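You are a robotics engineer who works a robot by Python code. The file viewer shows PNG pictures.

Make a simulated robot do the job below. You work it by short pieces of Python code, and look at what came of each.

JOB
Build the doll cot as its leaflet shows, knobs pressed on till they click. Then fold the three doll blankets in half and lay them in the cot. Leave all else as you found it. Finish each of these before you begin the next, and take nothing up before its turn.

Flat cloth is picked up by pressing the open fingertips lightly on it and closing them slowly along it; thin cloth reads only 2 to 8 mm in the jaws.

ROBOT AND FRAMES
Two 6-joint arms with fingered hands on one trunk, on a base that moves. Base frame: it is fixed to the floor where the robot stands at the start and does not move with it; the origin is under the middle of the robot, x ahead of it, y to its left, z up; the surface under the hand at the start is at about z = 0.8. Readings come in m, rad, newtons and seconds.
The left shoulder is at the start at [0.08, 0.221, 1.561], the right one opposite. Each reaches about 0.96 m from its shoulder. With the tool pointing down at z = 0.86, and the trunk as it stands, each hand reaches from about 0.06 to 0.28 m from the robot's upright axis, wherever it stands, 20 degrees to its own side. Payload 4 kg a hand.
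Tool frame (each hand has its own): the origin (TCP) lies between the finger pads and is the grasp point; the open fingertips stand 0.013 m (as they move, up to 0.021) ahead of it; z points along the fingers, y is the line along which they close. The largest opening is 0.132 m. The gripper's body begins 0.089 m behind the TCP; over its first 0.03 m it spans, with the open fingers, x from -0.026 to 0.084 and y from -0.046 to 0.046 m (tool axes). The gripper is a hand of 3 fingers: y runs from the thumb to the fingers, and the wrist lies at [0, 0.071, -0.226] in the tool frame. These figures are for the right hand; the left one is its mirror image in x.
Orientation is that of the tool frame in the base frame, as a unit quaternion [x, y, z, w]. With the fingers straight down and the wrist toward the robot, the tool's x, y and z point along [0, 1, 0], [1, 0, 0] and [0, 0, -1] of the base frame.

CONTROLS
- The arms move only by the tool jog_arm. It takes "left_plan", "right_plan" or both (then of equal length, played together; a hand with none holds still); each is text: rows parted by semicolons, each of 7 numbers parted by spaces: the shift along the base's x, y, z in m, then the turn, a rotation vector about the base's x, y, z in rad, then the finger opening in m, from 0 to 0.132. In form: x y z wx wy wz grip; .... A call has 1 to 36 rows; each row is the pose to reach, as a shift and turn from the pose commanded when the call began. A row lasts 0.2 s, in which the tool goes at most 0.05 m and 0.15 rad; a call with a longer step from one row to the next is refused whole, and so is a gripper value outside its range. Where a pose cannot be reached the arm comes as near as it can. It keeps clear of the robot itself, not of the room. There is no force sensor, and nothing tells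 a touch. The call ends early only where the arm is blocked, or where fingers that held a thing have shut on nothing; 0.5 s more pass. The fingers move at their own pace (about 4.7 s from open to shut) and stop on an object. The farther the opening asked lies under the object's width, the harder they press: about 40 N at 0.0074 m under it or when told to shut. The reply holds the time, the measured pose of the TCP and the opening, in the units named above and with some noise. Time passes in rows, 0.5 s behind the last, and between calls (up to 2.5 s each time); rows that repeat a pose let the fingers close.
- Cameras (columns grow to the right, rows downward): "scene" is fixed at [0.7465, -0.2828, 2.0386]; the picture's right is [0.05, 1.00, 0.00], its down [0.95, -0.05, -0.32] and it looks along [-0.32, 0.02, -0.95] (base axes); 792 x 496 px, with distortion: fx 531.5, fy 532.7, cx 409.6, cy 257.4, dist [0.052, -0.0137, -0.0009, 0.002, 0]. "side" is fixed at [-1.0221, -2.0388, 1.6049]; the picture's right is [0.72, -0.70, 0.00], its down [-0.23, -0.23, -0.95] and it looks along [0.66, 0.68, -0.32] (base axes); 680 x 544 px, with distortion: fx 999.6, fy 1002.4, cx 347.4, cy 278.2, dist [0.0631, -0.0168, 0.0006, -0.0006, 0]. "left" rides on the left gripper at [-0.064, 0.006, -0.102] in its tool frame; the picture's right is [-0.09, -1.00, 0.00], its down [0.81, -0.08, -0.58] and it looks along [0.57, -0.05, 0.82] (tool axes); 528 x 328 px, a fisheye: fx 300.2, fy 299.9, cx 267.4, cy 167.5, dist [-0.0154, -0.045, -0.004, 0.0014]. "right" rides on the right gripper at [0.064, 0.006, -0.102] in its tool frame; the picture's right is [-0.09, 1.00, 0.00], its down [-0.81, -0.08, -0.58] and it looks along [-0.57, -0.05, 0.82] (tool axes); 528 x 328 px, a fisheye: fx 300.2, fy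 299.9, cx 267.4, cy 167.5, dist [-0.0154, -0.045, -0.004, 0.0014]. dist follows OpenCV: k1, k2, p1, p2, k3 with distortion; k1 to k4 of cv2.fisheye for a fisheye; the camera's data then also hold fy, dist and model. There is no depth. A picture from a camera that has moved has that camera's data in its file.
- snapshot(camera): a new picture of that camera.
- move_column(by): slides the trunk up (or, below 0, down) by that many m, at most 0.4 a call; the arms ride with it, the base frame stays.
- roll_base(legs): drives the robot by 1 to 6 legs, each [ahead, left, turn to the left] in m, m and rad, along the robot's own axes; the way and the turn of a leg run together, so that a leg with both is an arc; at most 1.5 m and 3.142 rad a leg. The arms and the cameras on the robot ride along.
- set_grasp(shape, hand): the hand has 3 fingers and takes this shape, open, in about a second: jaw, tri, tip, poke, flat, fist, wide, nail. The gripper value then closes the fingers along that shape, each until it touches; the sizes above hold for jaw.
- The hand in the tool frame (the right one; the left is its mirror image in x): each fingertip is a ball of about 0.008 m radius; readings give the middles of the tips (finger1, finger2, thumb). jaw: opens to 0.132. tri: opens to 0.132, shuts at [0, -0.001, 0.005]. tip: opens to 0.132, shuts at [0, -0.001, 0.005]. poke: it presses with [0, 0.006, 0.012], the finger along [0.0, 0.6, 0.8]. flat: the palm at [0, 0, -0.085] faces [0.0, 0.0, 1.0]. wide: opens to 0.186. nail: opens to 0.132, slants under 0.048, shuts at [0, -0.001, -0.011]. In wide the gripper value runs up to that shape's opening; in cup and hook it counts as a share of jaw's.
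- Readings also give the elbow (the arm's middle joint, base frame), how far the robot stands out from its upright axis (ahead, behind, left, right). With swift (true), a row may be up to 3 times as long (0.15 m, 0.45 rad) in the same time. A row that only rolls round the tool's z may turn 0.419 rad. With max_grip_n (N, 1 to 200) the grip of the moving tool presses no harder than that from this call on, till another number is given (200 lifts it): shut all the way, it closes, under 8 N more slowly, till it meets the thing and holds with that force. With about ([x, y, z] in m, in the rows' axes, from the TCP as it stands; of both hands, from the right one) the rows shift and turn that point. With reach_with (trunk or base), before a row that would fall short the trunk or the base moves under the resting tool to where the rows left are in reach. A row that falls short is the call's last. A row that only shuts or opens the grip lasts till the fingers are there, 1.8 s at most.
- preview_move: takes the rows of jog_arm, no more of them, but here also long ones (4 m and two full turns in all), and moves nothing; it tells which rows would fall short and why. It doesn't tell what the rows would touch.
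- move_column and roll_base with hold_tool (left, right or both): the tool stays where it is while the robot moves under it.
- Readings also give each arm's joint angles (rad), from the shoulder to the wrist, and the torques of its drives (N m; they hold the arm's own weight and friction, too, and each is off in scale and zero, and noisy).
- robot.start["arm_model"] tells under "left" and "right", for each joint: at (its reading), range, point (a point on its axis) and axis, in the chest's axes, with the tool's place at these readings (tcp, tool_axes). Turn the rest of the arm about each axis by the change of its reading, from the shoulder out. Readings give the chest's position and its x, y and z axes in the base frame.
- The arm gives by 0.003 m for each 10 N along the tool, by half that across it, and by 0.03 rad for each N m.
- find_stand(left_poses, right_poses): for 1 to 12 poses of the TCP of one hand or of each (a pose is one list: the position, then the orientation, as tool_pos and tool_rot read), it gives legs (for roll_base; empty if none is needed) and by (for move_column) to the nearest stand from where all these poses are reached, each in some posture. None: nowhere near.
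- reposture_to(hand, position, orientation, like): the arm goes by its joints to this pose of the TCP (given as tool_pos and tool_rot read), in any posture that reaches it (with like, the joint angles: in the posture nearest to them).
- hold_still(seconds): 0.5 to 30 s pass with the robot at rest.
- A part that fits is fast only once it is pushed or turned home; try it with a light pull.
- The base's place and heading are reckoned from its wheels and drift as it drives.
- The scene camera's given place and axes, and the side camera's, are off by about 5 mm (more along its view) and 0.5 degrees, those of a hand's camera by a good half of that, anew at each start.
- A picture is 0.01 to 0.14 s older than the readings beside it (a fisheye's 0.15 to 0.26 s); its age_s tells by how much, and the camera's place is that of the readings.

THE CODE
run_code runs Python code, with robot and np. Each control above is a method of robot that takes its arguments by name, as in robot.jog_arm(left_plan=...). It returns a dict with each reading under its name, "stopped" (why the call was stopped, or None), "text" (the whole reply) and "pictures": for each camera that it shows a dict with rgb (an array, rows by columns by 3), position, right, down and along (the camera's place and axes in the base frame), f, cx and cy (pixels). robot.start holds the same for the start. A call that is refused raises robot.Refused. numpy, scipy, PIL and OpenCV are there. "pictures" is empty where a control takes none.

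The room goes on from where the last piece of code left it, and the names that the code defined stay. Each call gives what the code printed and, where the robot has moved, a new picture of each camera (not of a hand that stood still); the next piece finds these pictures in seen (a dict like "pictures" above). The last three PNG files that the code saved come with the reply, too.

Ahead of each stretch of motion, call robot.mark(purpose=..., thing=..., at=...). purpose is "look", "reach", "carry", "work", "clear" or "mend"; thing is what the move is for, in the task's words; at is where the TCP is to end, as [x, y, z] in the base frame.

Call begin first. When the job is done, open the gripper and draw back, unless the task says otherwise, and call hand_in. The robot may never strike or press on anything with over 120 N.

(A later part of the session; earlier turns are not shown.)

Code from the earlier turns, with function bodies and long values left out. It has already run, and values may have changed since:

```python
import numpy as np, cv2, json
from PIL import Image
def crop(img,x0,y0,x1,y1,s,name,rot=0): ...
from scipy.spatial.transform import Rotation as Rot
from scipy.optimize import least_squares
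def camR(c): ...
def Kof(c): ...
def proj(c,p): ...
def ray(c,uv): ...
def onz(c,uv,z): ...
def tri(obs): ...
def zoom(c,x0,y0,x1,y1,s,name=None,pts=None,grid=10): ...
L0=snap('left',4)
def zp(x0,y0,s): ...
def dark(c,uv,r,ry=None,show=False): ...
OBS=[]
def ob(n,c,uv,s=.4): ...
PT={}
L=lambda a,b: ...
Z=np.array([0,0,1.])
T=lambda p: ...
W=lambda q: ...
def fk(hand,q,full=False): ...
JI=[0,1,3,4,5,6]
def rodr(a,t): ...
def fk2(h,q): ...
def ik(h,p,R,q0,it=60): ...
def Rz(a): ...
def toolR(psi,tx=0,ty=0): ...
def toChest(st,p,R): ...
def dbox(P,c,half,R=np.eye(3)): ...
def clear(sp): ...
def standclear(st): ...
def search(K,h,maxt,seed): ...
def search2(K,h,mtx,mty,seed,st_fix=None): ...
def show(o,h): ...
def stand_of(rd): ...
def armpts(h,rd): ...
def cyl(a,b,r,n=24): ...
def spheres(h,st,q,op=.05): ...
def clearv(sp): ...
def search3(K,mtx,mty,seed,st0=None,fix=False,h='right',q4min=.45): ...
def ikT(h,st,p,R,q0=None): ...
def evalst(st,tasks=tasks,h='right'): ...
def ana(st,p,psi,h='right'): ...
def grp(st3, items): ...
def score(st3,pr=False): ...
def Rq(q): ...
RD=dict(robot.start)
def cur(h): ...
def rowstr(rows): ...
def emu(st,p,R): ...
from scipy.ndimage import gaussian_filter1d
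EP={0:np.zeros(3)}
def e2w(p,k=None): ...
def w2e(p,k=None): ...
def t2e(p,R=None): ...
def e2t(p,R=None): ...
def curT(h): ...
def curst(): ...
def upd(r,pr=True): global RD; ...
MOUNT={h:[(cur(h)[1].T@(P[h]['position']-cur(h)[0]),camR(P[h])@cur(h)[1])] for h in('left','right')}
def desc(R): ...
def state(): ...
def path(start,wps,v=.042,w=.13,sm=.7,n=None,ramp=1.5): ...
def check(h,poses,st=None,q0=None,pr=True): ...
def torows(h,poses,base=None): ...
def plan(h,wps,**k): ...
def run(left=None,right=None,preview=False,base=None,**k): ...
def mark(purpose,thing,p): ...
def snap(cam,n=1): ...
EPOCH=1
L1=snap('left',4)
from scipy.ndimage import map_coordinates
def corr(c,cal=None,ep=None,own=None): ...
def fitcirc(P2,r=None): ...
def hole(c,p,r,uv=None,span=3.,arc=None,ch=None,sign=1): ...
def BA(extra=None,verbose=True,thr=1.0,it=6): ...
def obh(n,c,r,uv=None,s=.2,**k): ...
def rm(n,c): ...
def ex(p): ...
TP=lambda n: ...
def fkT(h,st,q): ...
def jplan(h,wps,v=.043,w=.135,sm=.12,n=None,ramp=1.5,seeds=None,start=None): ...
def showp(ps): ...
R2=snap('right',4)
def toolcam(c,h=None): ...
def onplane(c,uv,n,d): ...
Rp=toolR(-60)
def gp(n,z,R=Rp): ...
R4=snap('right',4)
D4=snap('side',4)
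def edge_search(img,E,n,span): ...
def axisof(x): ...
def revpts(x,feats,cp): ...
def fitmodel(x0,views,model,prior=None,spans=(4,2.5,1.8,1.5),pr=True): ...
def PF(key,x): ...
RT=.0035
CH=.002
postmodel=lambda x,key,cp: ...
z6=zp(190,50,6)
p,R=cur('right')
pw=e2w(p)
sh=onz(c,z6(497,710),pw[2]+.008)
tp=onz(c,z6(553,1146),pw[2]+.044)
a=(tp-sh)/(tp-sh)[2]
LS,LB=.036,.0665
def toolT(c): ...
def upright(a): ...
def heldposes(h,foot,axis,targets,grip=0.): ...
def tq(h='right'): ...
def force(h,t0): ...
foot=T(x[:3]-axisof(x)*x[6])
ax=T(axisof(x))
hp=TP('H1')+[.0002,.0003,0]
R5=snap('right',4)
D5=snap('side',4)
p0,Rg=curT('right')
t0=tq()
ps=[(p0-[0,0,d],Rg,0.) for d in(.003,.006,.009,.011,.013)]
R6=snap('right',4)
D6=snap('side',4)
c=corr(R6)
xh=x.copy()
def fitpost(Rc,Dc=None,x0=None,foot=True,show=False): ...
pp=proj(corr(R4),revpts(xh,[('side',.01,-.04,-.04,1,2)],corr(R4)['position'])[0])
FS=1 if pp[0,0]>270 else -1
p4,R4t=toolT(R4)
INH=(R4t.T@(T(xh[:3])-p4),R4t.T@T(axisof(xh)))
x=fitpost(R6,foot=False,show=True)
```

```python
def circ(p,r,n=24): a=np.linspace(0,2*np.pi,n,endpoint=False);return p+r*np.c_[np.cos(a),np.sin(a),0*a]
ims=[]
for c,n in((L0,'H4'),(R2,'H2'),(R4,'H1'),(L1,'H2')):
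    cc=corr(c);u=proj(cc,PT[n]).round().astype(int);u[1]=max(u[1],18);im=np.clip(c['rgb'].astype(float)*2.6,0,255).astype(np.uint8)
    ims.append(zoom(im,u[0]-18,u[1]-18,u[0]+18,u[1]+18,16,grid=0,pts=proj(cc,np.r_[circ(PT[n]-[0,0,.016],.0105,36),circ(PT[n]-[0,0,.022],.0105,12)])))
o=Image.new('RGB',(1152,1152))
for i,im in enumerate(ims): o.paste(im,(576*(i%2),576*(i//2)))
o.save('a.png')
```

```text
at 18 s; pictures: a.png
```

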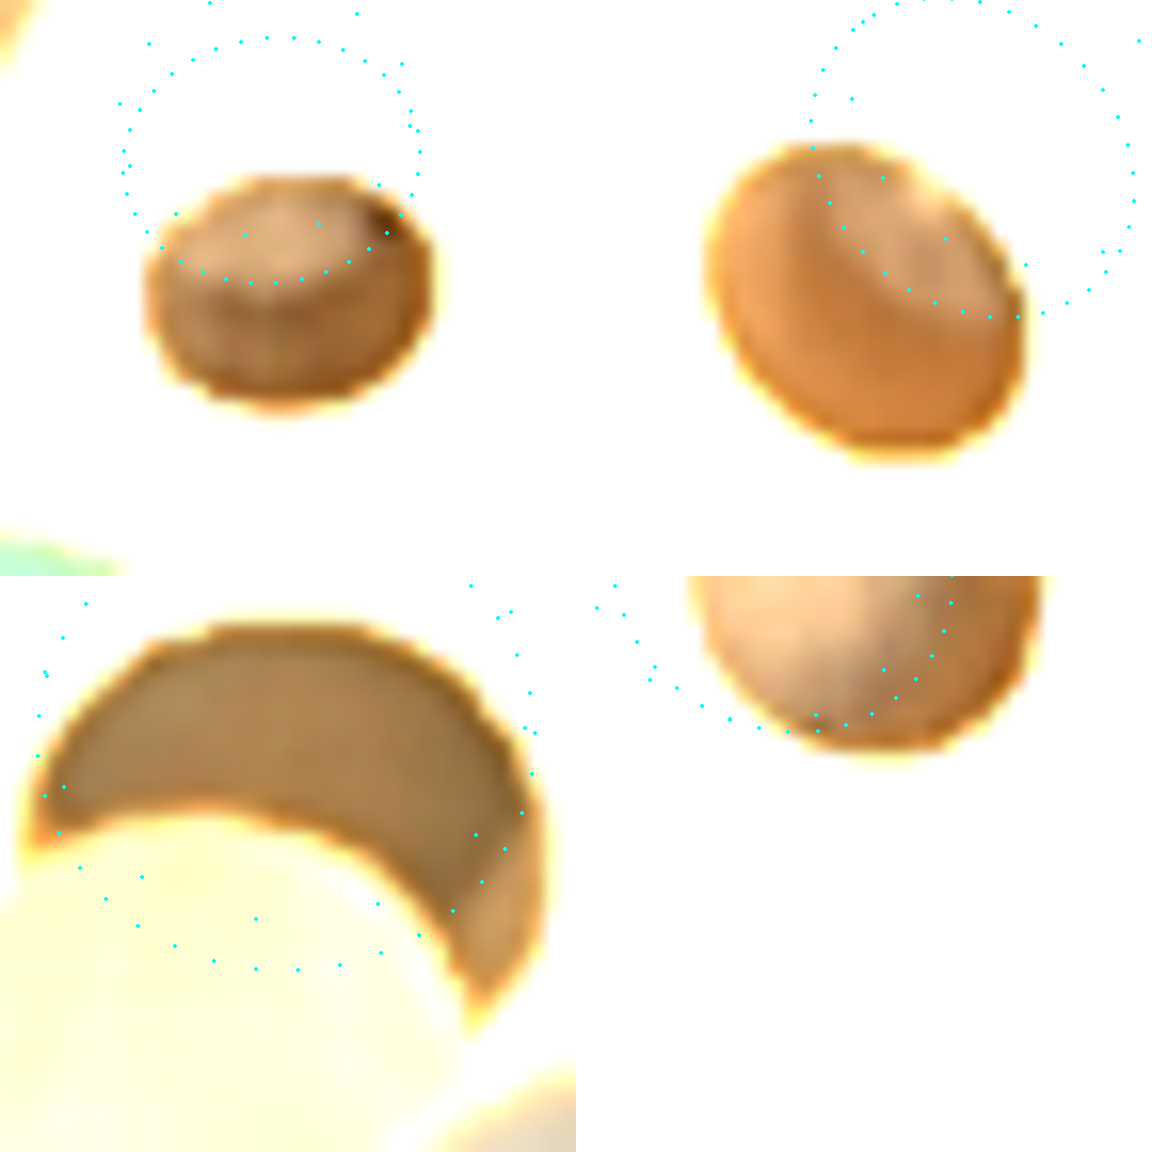

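```python
cmd=ps[-1][:2];t0=tq()
ps=[(cmd[0]+[0,0,d],cmd[1],0.) for d in(.006,.012,.0155)]
r=run(right=ps,base={'right':cmd});print('dev',curT('right')[0]-ps[-1][0],RD['right_fingertips'],tq())
R7=snap('right',4);x=fitpost(R7,foot=False)
```

```text
t 19.3 stand [-0.021  -0.1892  0.3143  1.5613]
  left [0.3571 0.4199 1.0819] psi 179.9 xz 20.2 yz -0.0 op 0.1319 q [ 0.672  0.468  1.363  0.752 -1.625  2.407]
  right [ 0.2464 -0.1682  0.868 ] psi -60.4 xz 0.8 yz 3.3 op 0.0149 q [-0.492 -0.405  1.778  0.649 -1.229  1.676]
dev [-0.0002 -0.0003 -0.0004] [[0.0119, 0.0129, 0.005], [-0.0131, 0.0104, 0.0046], [-0.0001, -0.0112, 0.0009]] [-0.99  0.61  6.36  0.5  -0.42  0.02]
fit [ 0.1836 -0.2402  0.8801 -0.0065 -0.0198] sd [0.0002 0.0001 0.0003 0.0053 0.0022] med res 0.36 62
in hand [ 0.0009  0.0048 -0.0119] [ 0.0039  0.0757 -0.9971] | shoulder [ 0.2491 -0.1714  0.8801] axis [-0.0001 -0.0208  0.9998]
at 19 s; pictures: scene, right, side
```

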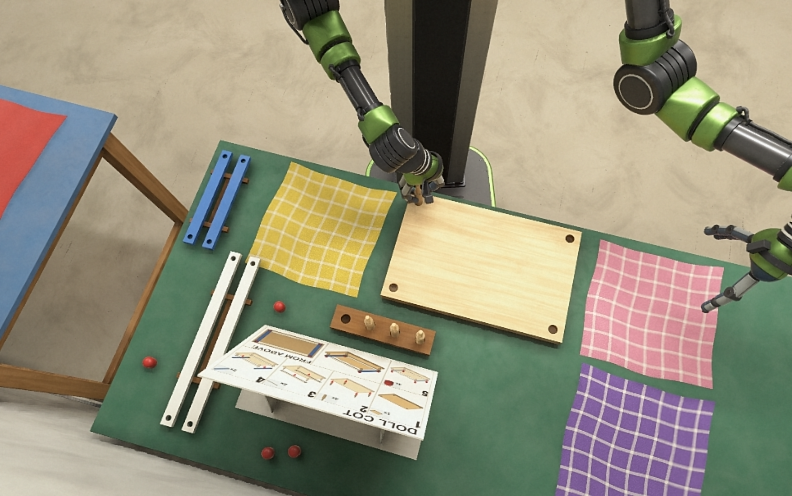

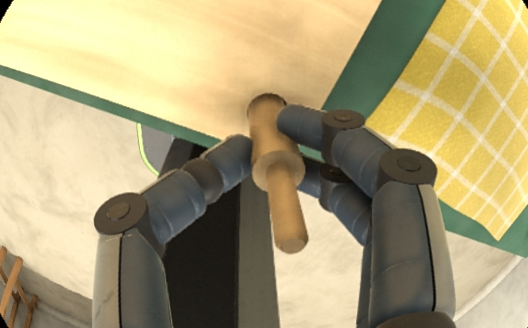

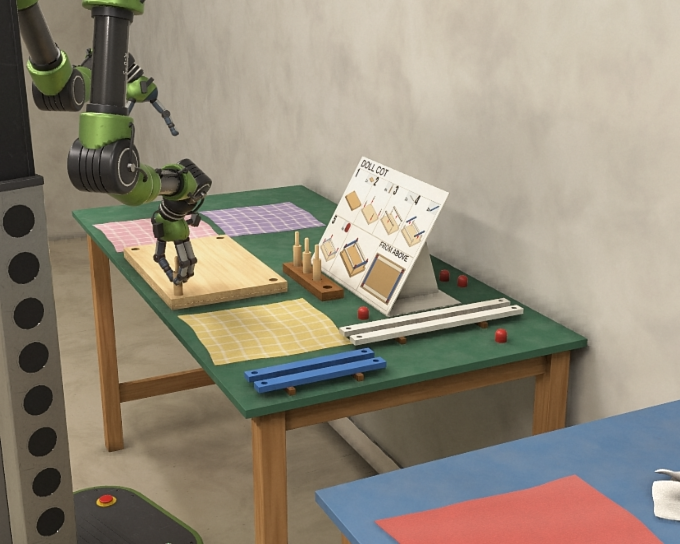

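```python
p0,Rg=curT('right');q=p0+[0,.001,-.0055]
mark('work','first post',q)
r=run(right=[(p0+[0,.001,-.003],Rg,0.),(q,Rg,0.),(q,Rg,.036)])
up=np.array([q[0],q[1],.935]);mark('clear','first post',up)
r=run(right=plan('right',[(up,Rp,.036)],v=.03,ramp=1))
R8=snap('right',4)
x=fitpost(R8,x0=np.r_[PT['H1']+[0,0,.0505],0,0],foot=False,show=True)
```

```text
t 20.8 stand [-0.0211 -0.1891  0.3143  1.5613]
  left [0.3572 0.4201 1.0818] psi 179.9 xz 20.2 yz -0.0 op 0.1319 q [ 0.672  0.468  1.361  0.752 -1.625  2.407]
  right [ 0.246  -0.1672  0.8628] psi -60.4 xz 0.7 yz 3.3 op 0.0364 q [-0.494 -0.398  1.758  0.653 -1.218  1.67 ]
t 22.2 stand [-0.021  -0.1892  0.3143  1.5613]
  left [0.3573 0.4201 1.0816] psi 179.9 xz 20.2 yz -0.0 op 0.1319 q [ 0.67   0.468  1.361  0.752 -1.625  2.407]
  right [ 0.2473 -0.1671  0.9347] psi -59.8 xz 0.3 yz 0.4 op 0.0349 q [-0.436 -0.44   1.99   0.681 -1.408  1.728]
fit [ 0.1842 -0.2378  0.8788 -0.0028  0.0011] sd [0.0004 0.0001 0.0011 0.0074 0.0029] med res 0.6 64
in hand [0.0002 0.0021 0.0559] [ 0.0028  0.005  -1.    ] | shoulder [ 0.2489 -0.1689  0.8788] axis [-0.003   0.0001  1.    ]
at 22 s; pictures: scene, right, side, a.png
```

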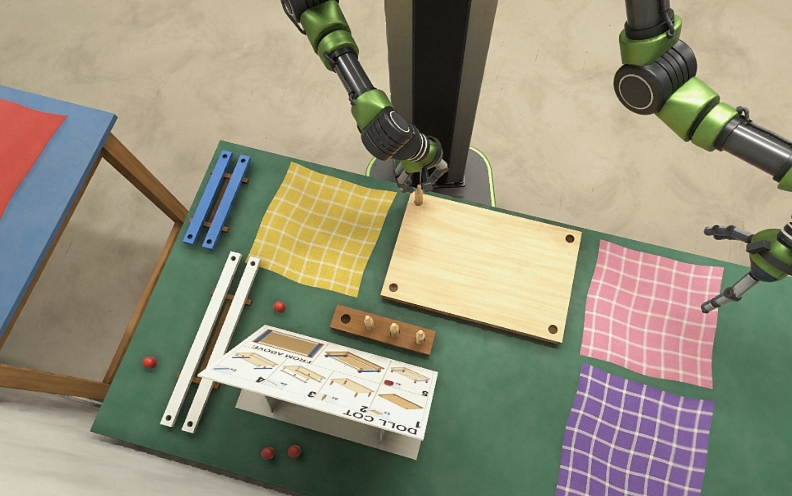

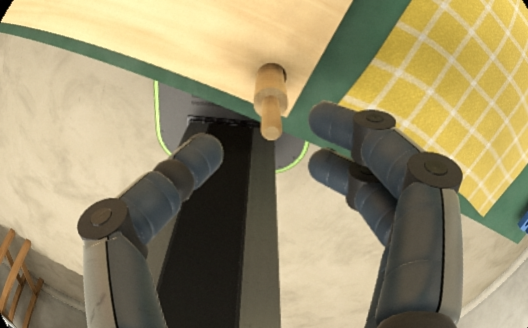

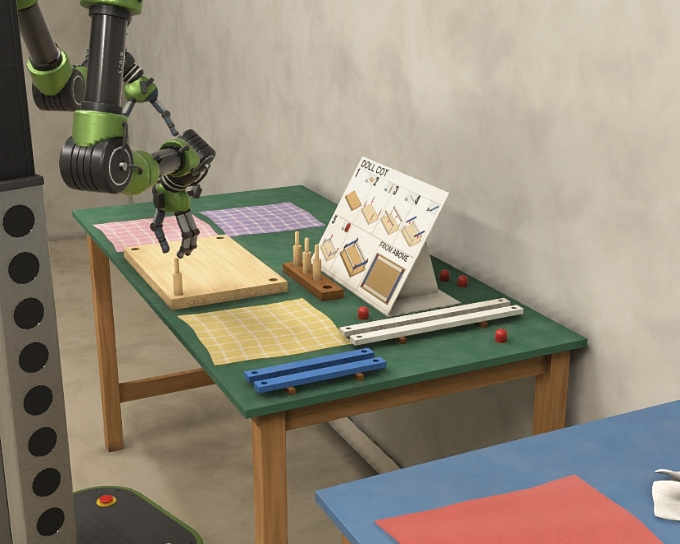

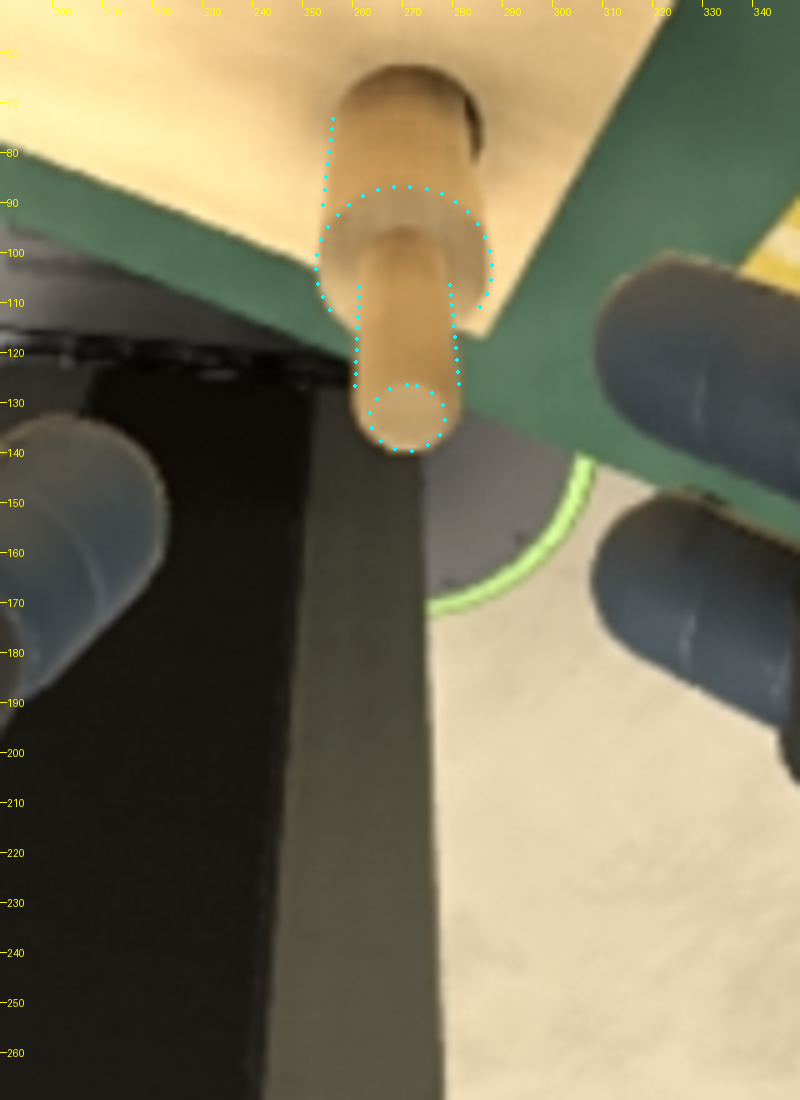

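```python
ob('T_H1',R8,proj(corr(R8),x[:3]+axisof(x)*LS),.3);TOPS={'H1':R8}
OBS.pop()
Rp=toolR(-60,-2.5);print(desc(Rp))
def pickpost(n,name,via=None):
    g=gp(n,.861,Rp);mark('reach',name,g)
    ps=plan('right',(via or [])+[(gp(n,.94,Rp),Rp,.034),(gp(n,.895,Rp),Rp,.034)],sm=.35,ramp=1.2)
    ps+=[(gp(n,z,Rp),Rp,.034) for z in(.875,.864,.861)]+[(g,Rp,0.),(g,Rp,0.)]
    check('right',ps);run(right=ps,max_grip_n=15);print(RD['right_fingertips'])
def carrypost(hn,name,via=None,R=None):
    R=Rp if R is None else R
    p0,R0_=curT('right');tg=gp(hn,.892,R);mark('carry',name,gp(hn,.864,R))
    ps=[(p0+[0,0,d],R0_,0.) for d in(.008,.022)]
    ps+=path(ps[-1],[(p0+[0,0,.05],Rp,0.)]+(via or [])+[(tg+[0,0,.015],R,0.),(tg,R,0.)],v=.04,sm=.35,ramp=1.)
    check('right',ps);run(right=ps);print(RD['right_fingertips'])
pickpost('P2','second post')
carrypost('H2','second post')
R9=snap('right',4);D9=snap('side',4);x=fitpost(R9,show=True)
obh('H2',R9,.0105,s=.3,arc=lambda e:e[1]<92)
```

```text
psi -60.0 xz 0.0 yz 2.5
right rows 16 joint margin 0.28 (j5) clearance 0.049 ikerr 0.0000 maxdq 0.16 end [ 0.06  0.44  0.78  0.63 -1.46  1.15]
t 26.9 stand [-0.0192 -0.1888  0.3143  1.5613]
  left [0.3574 0.42   1.0817] psi 179.9 xz 20.2 yz -0.0 op 0.1319 q [ 0.674  0.466  1.368  0.754 -1.628  2.407]
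  right [ 0.578  -0.1961  0.8607] psi -59.8 xz -0.0 yz 2.4 op 0.011 q [ 0.061  0.422  0.827  0.632 -1.475  1.159]
[[0.0126, 0.0143, 0.0051], [-0.0122, 0.0132, 0.0053], [-0.0003, -0.0131, 0.0025]]
right rows 7 joint margin 0.38 (j5) clearance 0.053 ikerr 0.0000 maxdq 0.15 end [-0.06  0.11  1.35  0.65 -1.58  1.39]
t 28.9 stand [-0.0194 -0.1887  0.3142  1.5613]
  left [0.3579 0.4202 1.0815] psi 179.9 xz 20.2 yz -0.0 op 0.1319 q [ 0.672  0.466  1.365  0.754 -1.627  2.407]
  right [ 0.4776 -0.1677  0.8928] psi -60.2 xz -0.0 yz 2.5 op 0.0108 q [-0.068  0.105  1.374  0.648 -1.576  1.401]
[[0.0126, 0.0143, 0.0051], [-0.0122, 0.0132, 0.0053], [-0.0003, -0.0131, 0.0025]]
fit [ 0.4035 -0.3111  0.9028  0.0116 -0.0366] sd [0.0002 0.     0.0002 0.0021 0.0012] med res 0.35 77
in hand [ 0.0008  0.0043 -0.0098] [ 0.0034  0.0822 -0.9966] | shoulder [ 0.4801 -0.1707  0.9028] axis [ 0.0223 -0.0312  0.9993]
H2 right [265.19  96.01] dia 0.0216 rms 0.0001 [0.0003 0.0004 0.    ]
at 29 s; pictures: scene, right, side, a.png
```

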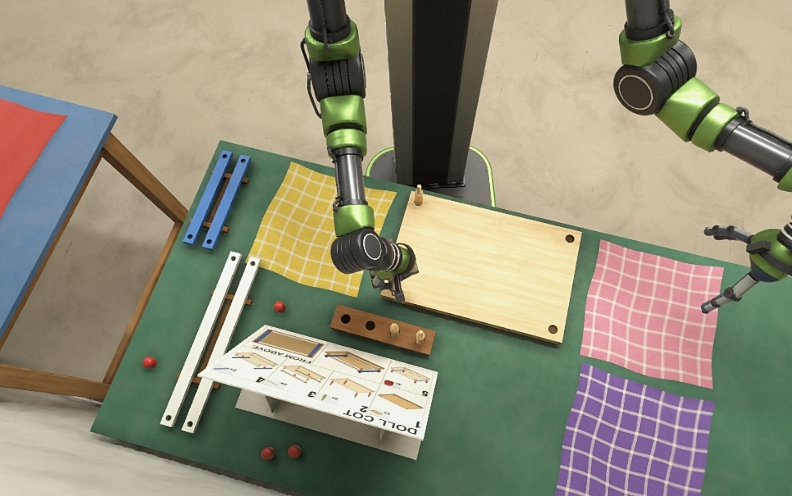

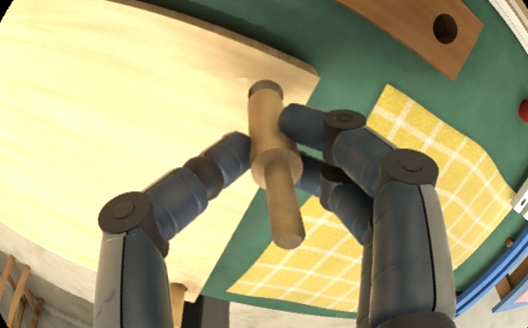

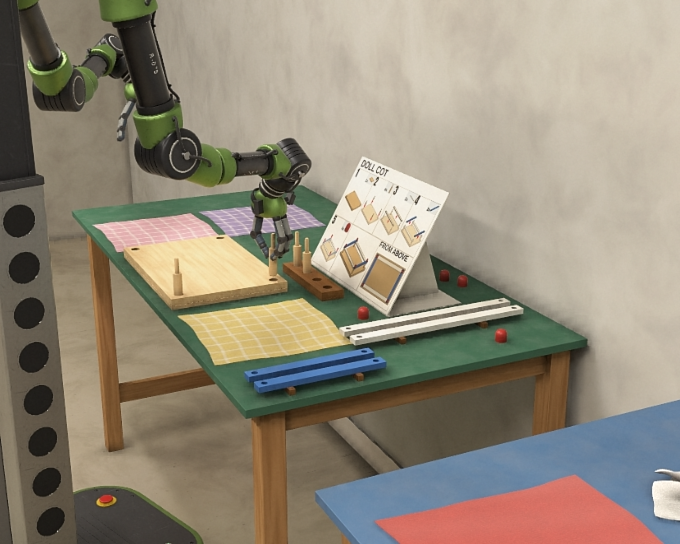

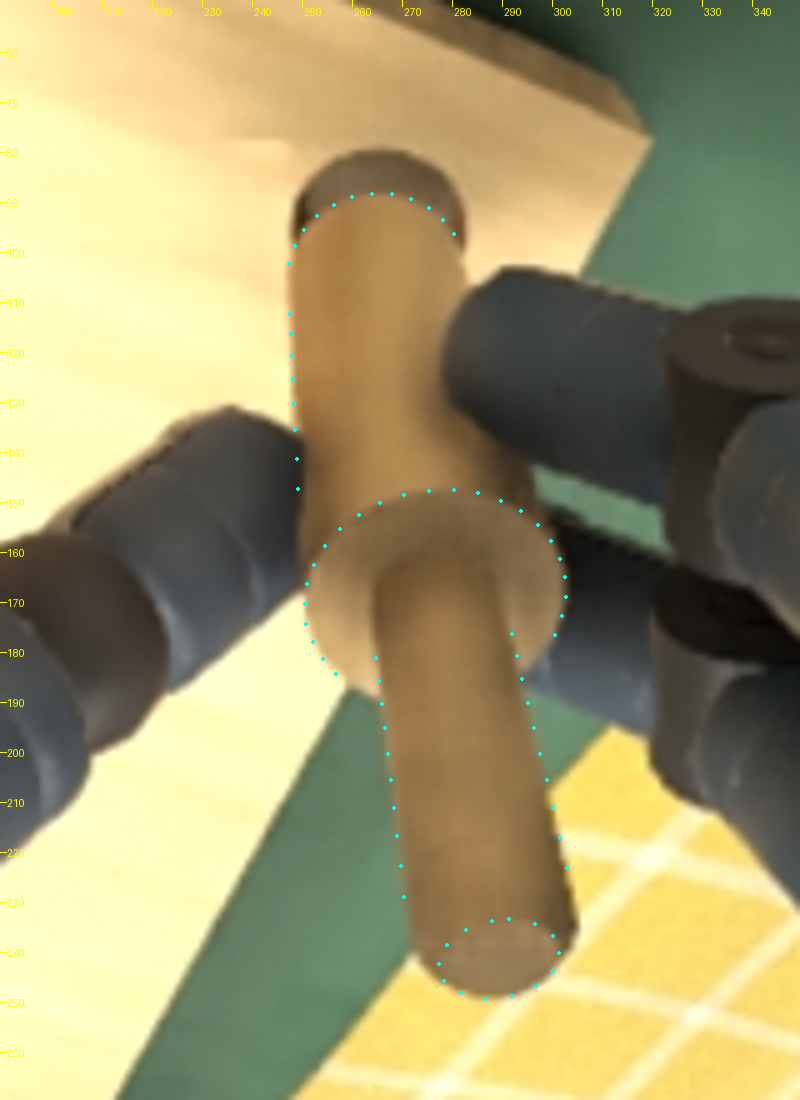

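```python
def insertpost(hn,name,x,dh=(0,0,0)):
    foot=T(x[:3]-axisof(x)*LB);ax=T(axisof(x));hp=TP(hn)+dh;print('foot off',foot-hp)
    ps=heldposes('right',foot,ax,[hp+[0,0,d] for d in(.006,.002,-.002,-.007,-.012,-.016,-.0195)]);t0=tq()
    run(right=ps);dev=curT('right')[0]-ps[-1][0];print('dev',dev,force('right',t0))
    xx=fitpost(snap('right',3),foot=False);return ps[-1],dev,xx
def letgo(cmd,hn,name,R=None):
    q=cmd[0]+[0,0,.002];up=np.array([q[0],q[1],.935]);mark('clear',name,up);R=cmd[1] if R is None else R
    ps=[(q,cmd[1],0.),(q,cmd[1],.034)]+path((q,cmd[1],.034),[(up,R,.034)],v=.03,ramp=1)
    run(right=ps,base={'right':cmd[:2]});TOPS[hn]=snap('right',4)
    return fitpost(TOPS[hn],x0=np.r_[PT[hn]+[0,0,.051],0,0],foot=False,show=True)
cmd,dev,xx=insertpost('H2','second post',x,(.0003,.0004,0))
if xx[2]<.878 and dev[2]<.006: letgo(cmd,'H2','second post')
st=curst()
for z in(1.46,1.42,1.40,1.38):
  for a in(-60,-75):
    print(z,a,[ (n,float(round(min(ikT('right',list(st[:3])+[z],(*TP(n)[:2],zz),toolR(a,-3))[0] for zz in(.86,.91 if n[0]=='H' else .94)),2))) for n in('P3','P4','H2','H3','H4')])
```

```text
foot off [-0.0003  0.0006  0.0117]
t 30.6 stand [-0.0213 -0.1891  0.3142  1.5615]
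  left [0.3564 0.4199 1.0818] psi 179.9 xz 20.1 yz -0.1 op 0.1319 q [ 0.672  0.466  1.365  0.754 -1.625  2.407]
  right [ 0.4767 -0.1666  0.8646] psi -60.3 xz 0.4 yz 4.4 op 0.0119 q [-0.087  0.12   1.271  0.621 -1.487  1.367]
dev [ 0.0001 -0.      0.0031] [-0.8412 -0.4096  7.121 ]
fit [ 0.4028 -0.3092  0.8752 -0.01    0.0014] sd [0.0002 0.0001 0.0003 0.0049 0.0018] med res 0.32 65
in hand [ 0.0007  0.004  -0.0103] [-0.0032  0.0736 -0.9973] | shoulder [ 0.4788 -0.1691  0.8752] axis [-0.0099 -0.0018  0.9999]
t 33.2 stand [-0.0198 -0.1887  0.3143  1.5613]
  left [0.3574 0.4201 1.0816] psi 179.9 xz 20.2 yz -0.0 op 0.1319 q [ 0.672  0.466  1.365  0.754 -1.627  2.407]
  right [ 0.4761 -0.1666  0.9345] psi -60.2 xz 0.3 yz 4.3 op 0.0355 q [-0.089  0.082  1.527  0.621 -1.665  1.496]
fit [ 0.4029 -0.3097  0.8766 -0.0058 -0.0037] sd [0.0004 0.0001 0.0012 0.0069 0.0036] med res 0.51 62
in hand [ 0.0009 -0.0004  0.0581] [-0.002   0.0772 -0.997 ] | shoulder [ 0.4791 -0.1695  0.8766] axis [-0.0043 -0.0053  1.    ]
1.46 -60 [('P3', 0.16), ('P4', 0.25), ('H2', 0.15), ('H3', 0.74), ('H4', -13.41)]
1.46 -75 [('P3', 0.3), ('P4', 0.39), ('H2', 0.3), ('H3', 0.45), ('H4', -12.65)]
1.42 -60 [('P3', 0.08), ('P4', 0.17), ('H2', 0.06), ('H3', 0.68), ('H4', -11.36)]
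1.42 -75 [('P3', 0.21), ('P4', 0.3), ('H2', 0.21), ('H3', 0.41), ('H4', -10.41)]
1.4 -60 [('P3', 0.04), ('P4', 0.13), ('H2', 0.02), ('H3', 0.64), ('H4', -10.98)]
1.4 -75 [('P3', 0.17), ('P4', 0.26), ('H2', 0.16), ('H3', 0.39), ('H4', 0.19)]
1.38 -60 [('P3', 0.0), ('P4', 0.09), ('H2', -10.73), ('H3', 0.59), ('H4', 0.02)]
1.38 -75 [('P3', 0.13), ('P4', 0.22), ('H2', 0.12), ('H3', 0.37), ('H4', 0.36)]
at 33 s; pictures: scene, right, side, a.png
```

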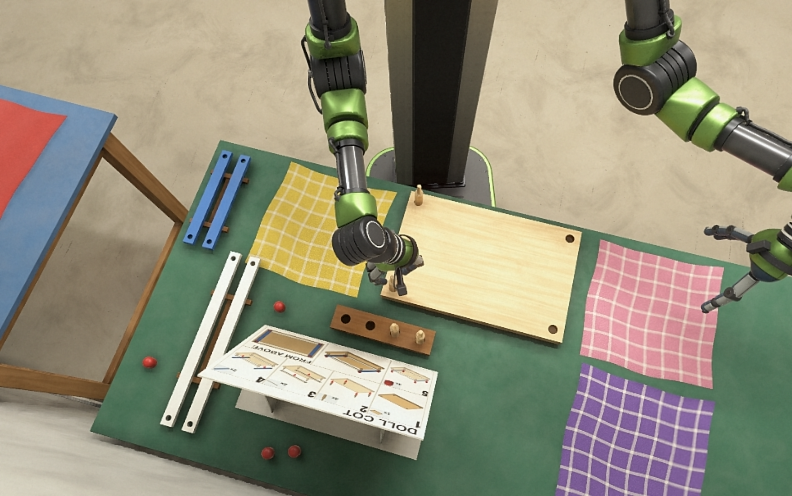

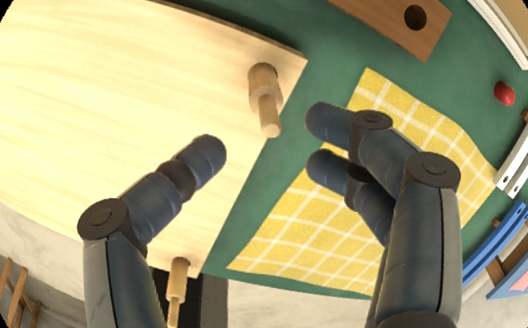

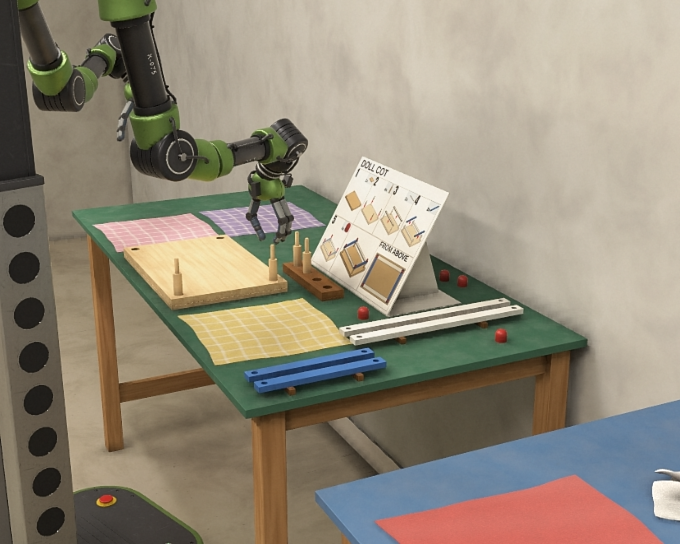

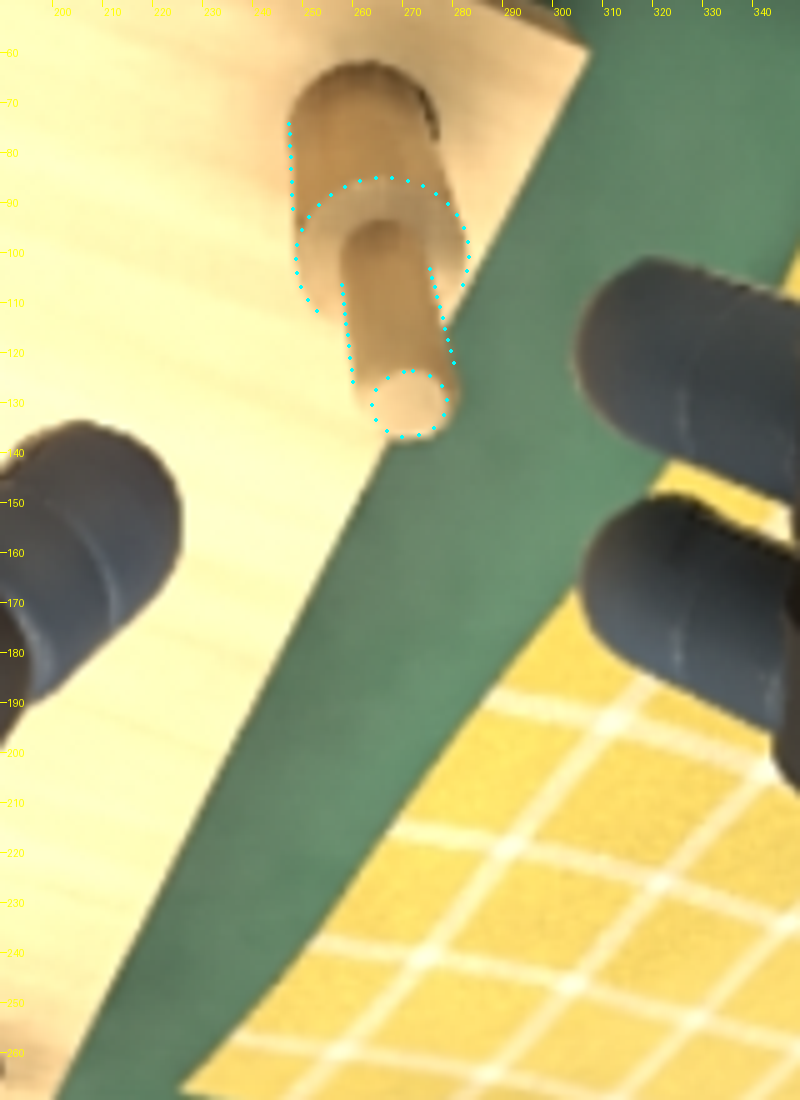

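```python
def column(by,**k): return upd(robot.move_column(by=float(by),**k))
def pickpost2(n,name,by,via=None):
    g=gp(n,.861,Rp);mark('reach',name,g)
    ps=plan('right',(via or [])+[(gp(n,.865+by,Rp),Rp,.034)],sm=.35,ramp=1.2);check('right',ps);run(right=ps)
    c=snap('right',4);x=fitpost(c,x0=np.r_[PT[n]-[0,0,LS],0,0],foot=False,show=True);d=T(x[:3])-TP(n);print('post off',d);
    assert np.hypot(*d[:2])<.003
    column(-by);g=g+[d[0]*.7,d[1]*.7,0]
    run(right=[(g,Rp,.034),(g,Rp,0.),(g,Rp,0.)],max_grip_n=15);print(RD['right_fingertips'])
Rp=toolR(-60,-3.5)
pickpost2('P3','third post',.075)
ps=[]
carrypost('H3','third post',via=[(np.array([.5,-.05,.915]),Rp,0.)])
R10=snap('right',4);x=fitpost(R10,show=True)
obh('H3',R10,.0105,s=.3,arc=lambda e:e[1]<90)
```

```text
right rows 4 joint margin 0.34 (j5) clearance 0.060 ikerr 0.0000 maxdq 0.16 end [-0.05  0.41  1.09  0.63 -1.6   1.4 ]
t 34.8 stand [-0.0196 -0.1886  0.3143  1.5613]
  left [0.3569 0.4201 1.0817] psi 179.9 xz 20.2 yz -0.0 op 0.1319 q [ 0.674  0.464  1.368  0.754 -1.628  2.407]
  right [ 0.5788 -0.1359  0.9402] psi -59.9 xz -0.2 yz 4.0 op 0.0355 q [-0.063  0.398  1.11   0.621 -1.607  1.415]
fit [ 0.5097 -0.311   0.8701 -0.0063  0.0026] sd [0.0004 0.0001 0.0011 0.007  0.0028] med res 0.48 63
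in hand [ 0.0014 -0.0023  0.0701] [-0.0089  0.0661 -0.9978] | shoulder [ 0.581  -0.1376  0.8701] axis [-0.0068  0.0005  1.    ]
post off [ 0.0015  0.0002 -0.0347]
t 36.2 stand [-0.0192 -0.1885  0.3143  1.4868]
  left [0.3572 0.4205 1.0074] psi 179.8 xz 20.0 yz -0.0 op 0.1319 q [ 0.674  0.466  1.37   0.754 -1.628  2.407]
  right [ 0.5786 -0.1363  0.8661] psi -59.9 xz -0.1 yz 4.0 op 0.0355 q [-0.063  0.396  1.117  0.621 -1.609  1.415]
t 38.2 stand [-0.0193 -0.1887  0.3142  1.4868]
  left [0.3572 0.4203 1.0066] psi 179.9 xz 20.2 yz -0.0 op 0.1319 q [ 0.674  0.466  1.367  0.754 -1.627  2.405]
  right [ 0.5802 -0.1362  0.8601] psi -59.9 xz -0.0 yz 3.3 op 0.013 q [-0.058  0.407  1.08   0.632 -1.593  1.396]
[[0.012, 0.0093, 0.0034], [-0.0127, 0.0131, 0.0048], [0.0, -0.0145, 0.0028]]
right rows 17 joint margin 0.31 (j5) clearance 0.024 ikerr 0.0000 maxdq 0.10 end [-0.98  0.52  0.99  0.51 -1.09  2.2 ]
t 42.2 stand [-0.0205 -0.1875  0.3142  1.4868]
  left [0.3573 0.42   1.0066] psi 179.9 xz 20.2 yz -0.0 op 0.1319 q [ 0.67   0.464  1.368  0.752 -1.627  2.409]
  right [0.247  0.2131 0.8919] psi -59.9 xz -0.0 yz 3.5 op 0.0126 q [-0.979  0.52   0.993  0.504 -1.089  2.199]
[[0.012, 0.0093, 0.0034], [-0.0127, 0.0131, 0.0048], [0.0, -0.0145, 0.0028]]
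fit [ 0.2992  0.1233  0.9024 -0.0154 -0.0381] sd [0.0002 0.     0.0002 0.0023 0.0012] med res 0.37 75
in hand [-0.0022  0.0029 -0.0104] [-0.0233  0.0942 -0.9953] | shoulder [0.2462 0.21   0.9024] axis [-0.0029 -0.041   0.9992]
H3 right [265.95  94.74] dia 0.0210 rms 0.0001 [ 0.0017 -0.0001  0.    ]
at 42 s; pictures: scene, right, left, side, a.png
```

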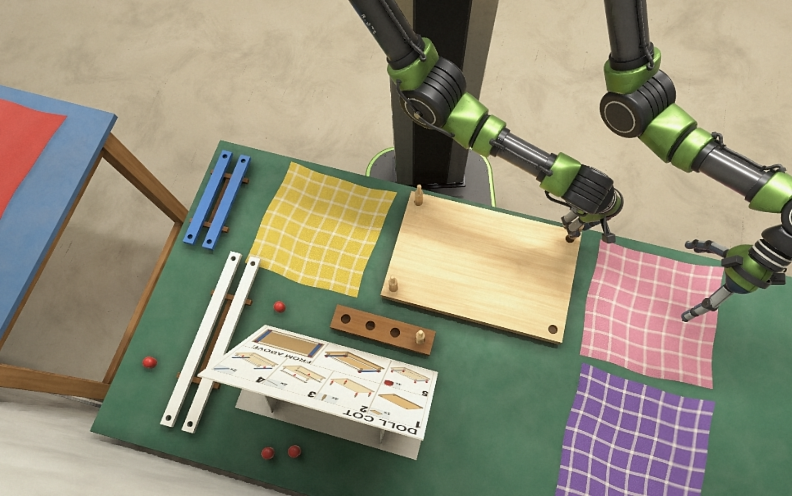

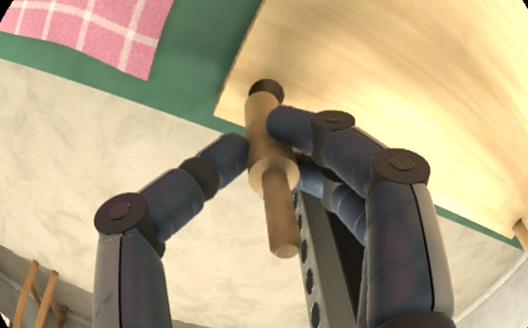

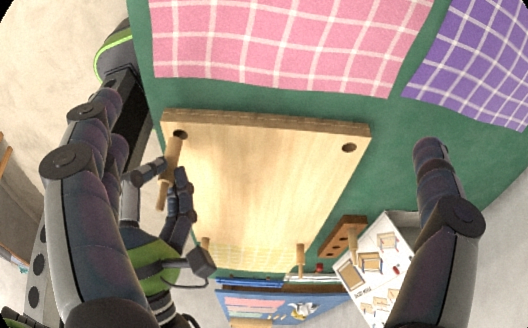

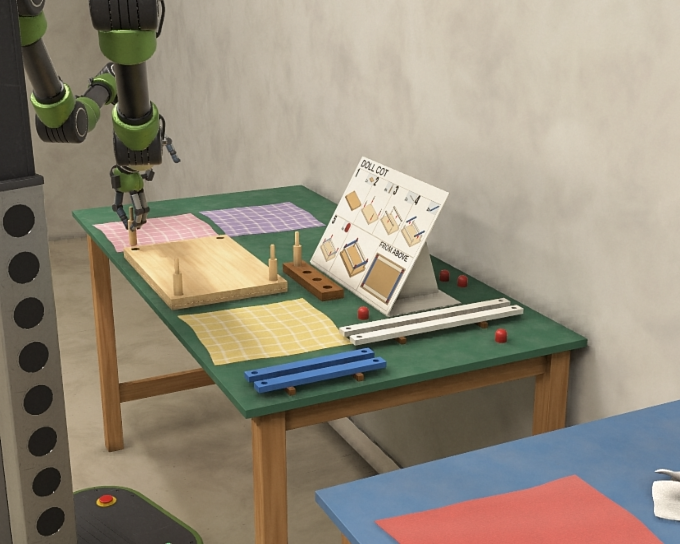

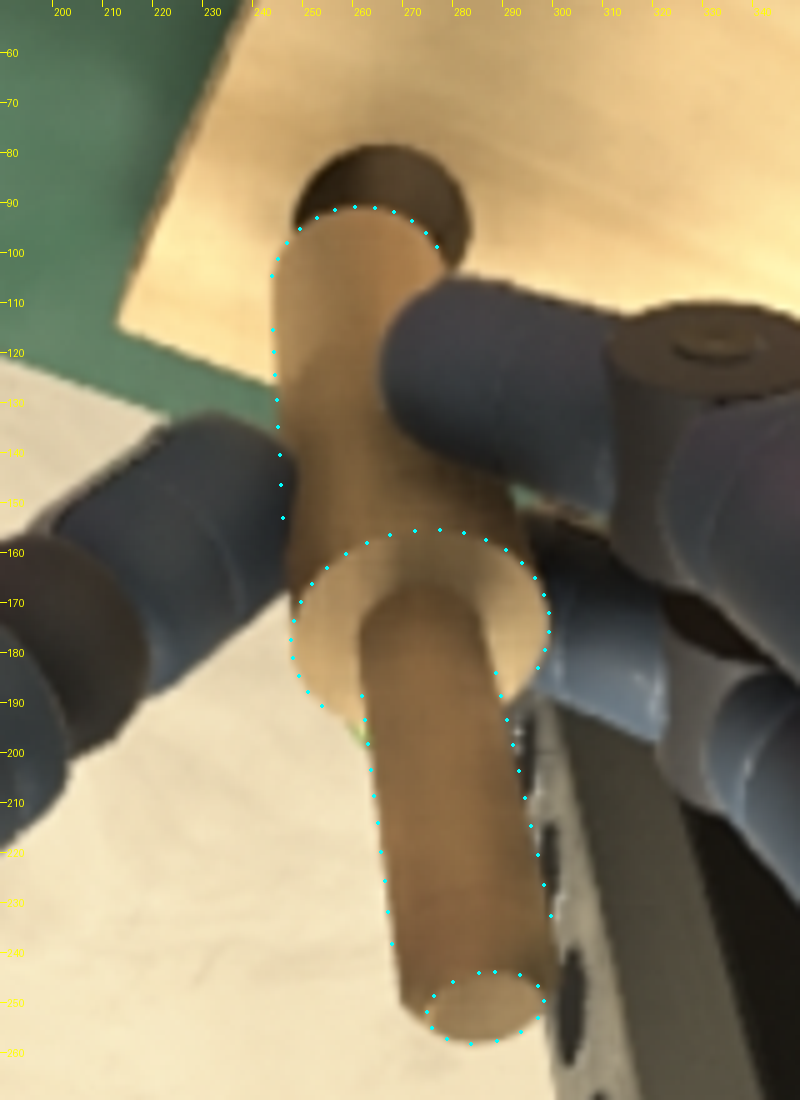

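```python
L3=snap('left',4);obh('H3',L3,.0105,(180.5,134),s=.3,span=2,arc=lambda e:e[1]<135 or e[0]>183);obh('H4',L3,.0105,(349,147),s=.25,span=2)
BA(ex,['H1','H2','H3','H4','P4'])
x=fitpost(R10);c=corr(L3)
zoom(L3,145,115,205,220,10,'a.png',pts=proj(c,np.r_[circ(PT['H3'],.0105,16),postmodel(x,'far',c['position'])[0]]))
print(hole(R10,PT['H3'],.0105,arc=lambda e:e[1]<90)[3]-PT['H3'],T(x[:3]-axisof(x)*LB)-TP('H3'))
```

```text
H3 left [179.93 134.39] dia 0.0208 rms 0.0001 [ 0.0008 -0.0001  0.    ]
H4 left [348.8  147.25] dia 0.0209 rms 0.0003 [0.0006 0.     0.    ]
scene [ 0.0027 -0.0003 -0.0022 -0.0043  0.0058 -0.0028] sd [0.0021 0.0024 0.0021 0.0019 0.0015 0.001 ]
side [-0.0021  0.0026 -0.001   0.0048  0.0015  0.0009] sd [0.0024 0.0024 0.0027 0.0009 0.001  0.0011]
right [-0.0004 -0.0013 -0.0018  0.0017  0.0005  0.0049] sd [0.0005 0.001  0.0015 0.002  0.0015 0.0012]
left [-0.0019  0.0011  0.0017 -0.0006 -0.0015 -0.003 ] sd [0.0007 0.0012 0.0014 0.0016 0.0016 0.0013]
epoch 1 [-0.0029 -0.0003  0.0012] [0.0006 0.0007 0.001 ]
H1 [ 0.2484 -0.1695  0.8246] sd [0.0006 0.0006 0.0017]
H2 [ 0.4785 -0.1696  0.8246] sd [0.0005 0.0006 0.0017]
H3 [0.2486 0.2107 0.8246] sd [0.0007 0.0006 0.0017]
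H4 [0.4787 0.2106 0.8246] sd [0.0006 0.0006 0.0017]
P4 [ 0.5796 -0.0778  0.9048] sd [0.0007 0.0008 0.0017]
fit [ 0.2981  0.1236  0.9026 -0.0157 -0.0381] sd [0.0002 0.     0.0002 0.0023 0.0012] med res 0.38 75
in hand [-0.0028  0.0024 -0.0106] [-0.0236  0.0941 -0.9953] | shoulder [0.2451 0.21   0.9026] axis [-0.0032 -0.0411  0.9992]
[ 0.0001 -0.0001  0.    ] [-0.0033  0.002   0.0116]
at 42 s; pictures: a.png
```

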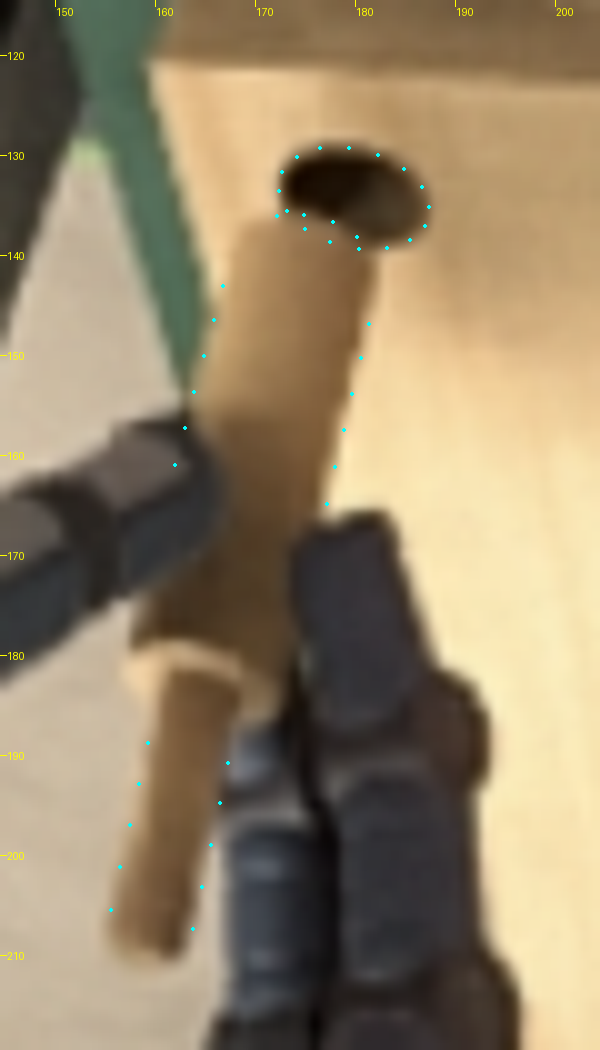

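```python
cmd,dev,xx=insertpost('H3','third post',x)
assert xx[2]<.8785 and dev[2]<.006
letgo(cmd,'H3','third post')
Rp=toolR(-72,-3.5)
pickpost2('P4','fourth post',.095)
carrypost('H4','fourth post',R=toolR(-80,-4.5))
R11=snap('right',4);L4=snap('left',4);x=fitpost(R11,show=True)
obh('H4',R11,.0105,s=.3,arc=lambda e:e[1]<90)
```

```text
foot off [-0.0033  0.002   0.0116]
t 44.0 stand [-0.0214 -0.189   0.3147  1.487 ]
  left [0.3563 0.4194 1.0069] psi 179.9 xz 20.2 yz -0.0 op 0.1319 q [ 0.67   0.464  1.367  0.752 -1.625  2.407]
  right [0.2499 0.2139 0.8645] psi -59.7 xz -1.2 yz 5.3 op 0.0117 q [-0.979  0.593  0.791  0.52  -1.012  2.147]
dev [-0.0003  0.0007  0.0038] [-0.3625 -1.7243  6.9862]
fit [0.3021 0.1239 0.8751 0.001  0.0179] sd [0.0002 0.0001 0.0003 0.0056 0.0018] med res 0.33 63
in hand [-0.0024  0.0025 -0.0104] [-0.017   0.0749 -0.997 ] | shoulder [0.2488 0.2114 0.8751] axis [-0.0046  0.0174  0.9998]
t 46.6 stand [-0.0208 -0.1875  0.3148  1.4868]
  left [0.3566 0.4203 1.0065] psi 179.9 xz 20.2 yz -0.0 op 0.1319 q [ 0.67   0.464  1.368  0.752 -1.627  2.409]
  right [0.2502 0.2135 0.9348] psi -59.7 xz -1.2 yz 5.3 op 0.0333 q [-0.977  0.539  1.093  0.463 -1.23   2.276]
fit [ 0.3023  0.1228  0.8784 -0.0019  0.0029] sd [0.0004 0.0001 0.001  0.0061 0.0025] med res 0.48 65
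in hand [-0.0011 -0.0031  0.0564] [-0.0231  0.0889 -0.9958] | shoulder [0.2493 0.2105 0.8784] axis [-0.0027  0.0022  1.    ]
right rows 12 joint margin 0.38 (j5) clearance 0.071 ikerr 0.0000 maxdq 0.09 end [-0.15  0.43  1.32  0.63 -1.63  1.81]
t 49.5 stand [-0.0197 -0.1886  0.3148  1.4868]
  left [0.3564 0.42   1.0063] psi 179.9 xz 20.2 yz -0.0 op 0.1319 q [ 0.674  0.464  1.368  0.754 -1.627  2.405]
  right [ 0.5782 -0.0762  0.9603] psi -72.0 xz -0.3 yz 3.8 op 0.0333 q [-0.164  0.426  1.344  0.625 -1.637  1.822]
fit [ 0.5293 -0.2551  0.8716 -0.      0.0068] sd [0.0005 0.0001 0.0016 0.0067 0.0025] med res 0.61 65
in hand [ 0.0038 -0.0025  0.0887] [-0.006   0.0593 -0.9982] | shoulder [ 0.5823 -0.0784  0.8716] axis [-0.0021  0.0064  1.    ]
post off [ 0.0027 -0.0006 -0.0332]
t 51.2 stand [-0.0195 -0.1888  0.3148  1.3914]
  left [0.3565 0.42   0.9123] psi 179.9 xz 20.2 yz -0.0 op 0.1319 q [ 0.674  0.464  1.372  0.754 -1.63   2.407]
  right [ 0.5786 -0.0763  0.8658] psi -72.0 xz -0.2 yz 3.8 op 0.0333 q [-0.164  0.428  1.346  0.625 -1.639  1.822]
t 52.9 stand [-0.0198 -0.189   0.3148  1.3914]
  left [0.3563 0.4198 0.9115] psi 179.9 xz 20.2 yz -0.0 op 0.1319 q [ 0.674  0.464  1.368  0.754 -1.628  2.407]
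  right [ 0.5809 -0.0768  0.8606] psi -72.0 xz 0.2 yz 3.4 op 0.0104 q [-0.161  0.426  1.332  0.63  -1.62   1.805]
[[0.0118, 0.0113, 0.0046], [-0.0121, 0.0139, 0.0048], [0.0, -0.0132, 0.0027]]
right rows 12 joint margin 0.31 (j5) clearance 0.036 ikerr 0.0000 maxdq 0.17 end [-0.65  0.85  0.67  0.48 -1.11  2.24]
t 55.9 stand [-0.02   -0.188   0.3147  1.3914]
  left [0.3565 0.4196 0.9116] psi 179.9 xz 20.2 yz -0.0 op 0.1319 q [ 0.672  0.463  1.374  0.752 -1.628  2.409]
  right [0.4786 0.2134 0.8916] psi -80.0 xz -0.0 yz 4.7 op 0.0103 q [-0.66   0.852  0.688  0.466 -1.114  2.251]
[[0.0117, 0.0106, 0.0049], [-0.0121, 0.0139, 0.0048], [0.0, -0.0132, 0.0027]]
fit [ 0.5195  0.0521  0.9014 -0.0057 -0.0194] sd [0.0002 0.     0.0002 0.0024 0.0012] med res 0.33 75
in hand [-0.0013  0.0034 -0.0095] [-0.0031  0.1021 -0.9948] | shoulder [0.4778 0.2106 0.9014] axis [ 0.0006 -0.0202  0.9998]
H4 right [262.73  96.49] dia 0.0215 rms 0.0001 [0.0009 0.0004 0.    ]
at 56 s; pictures: scene, right, left, side, a.png
```

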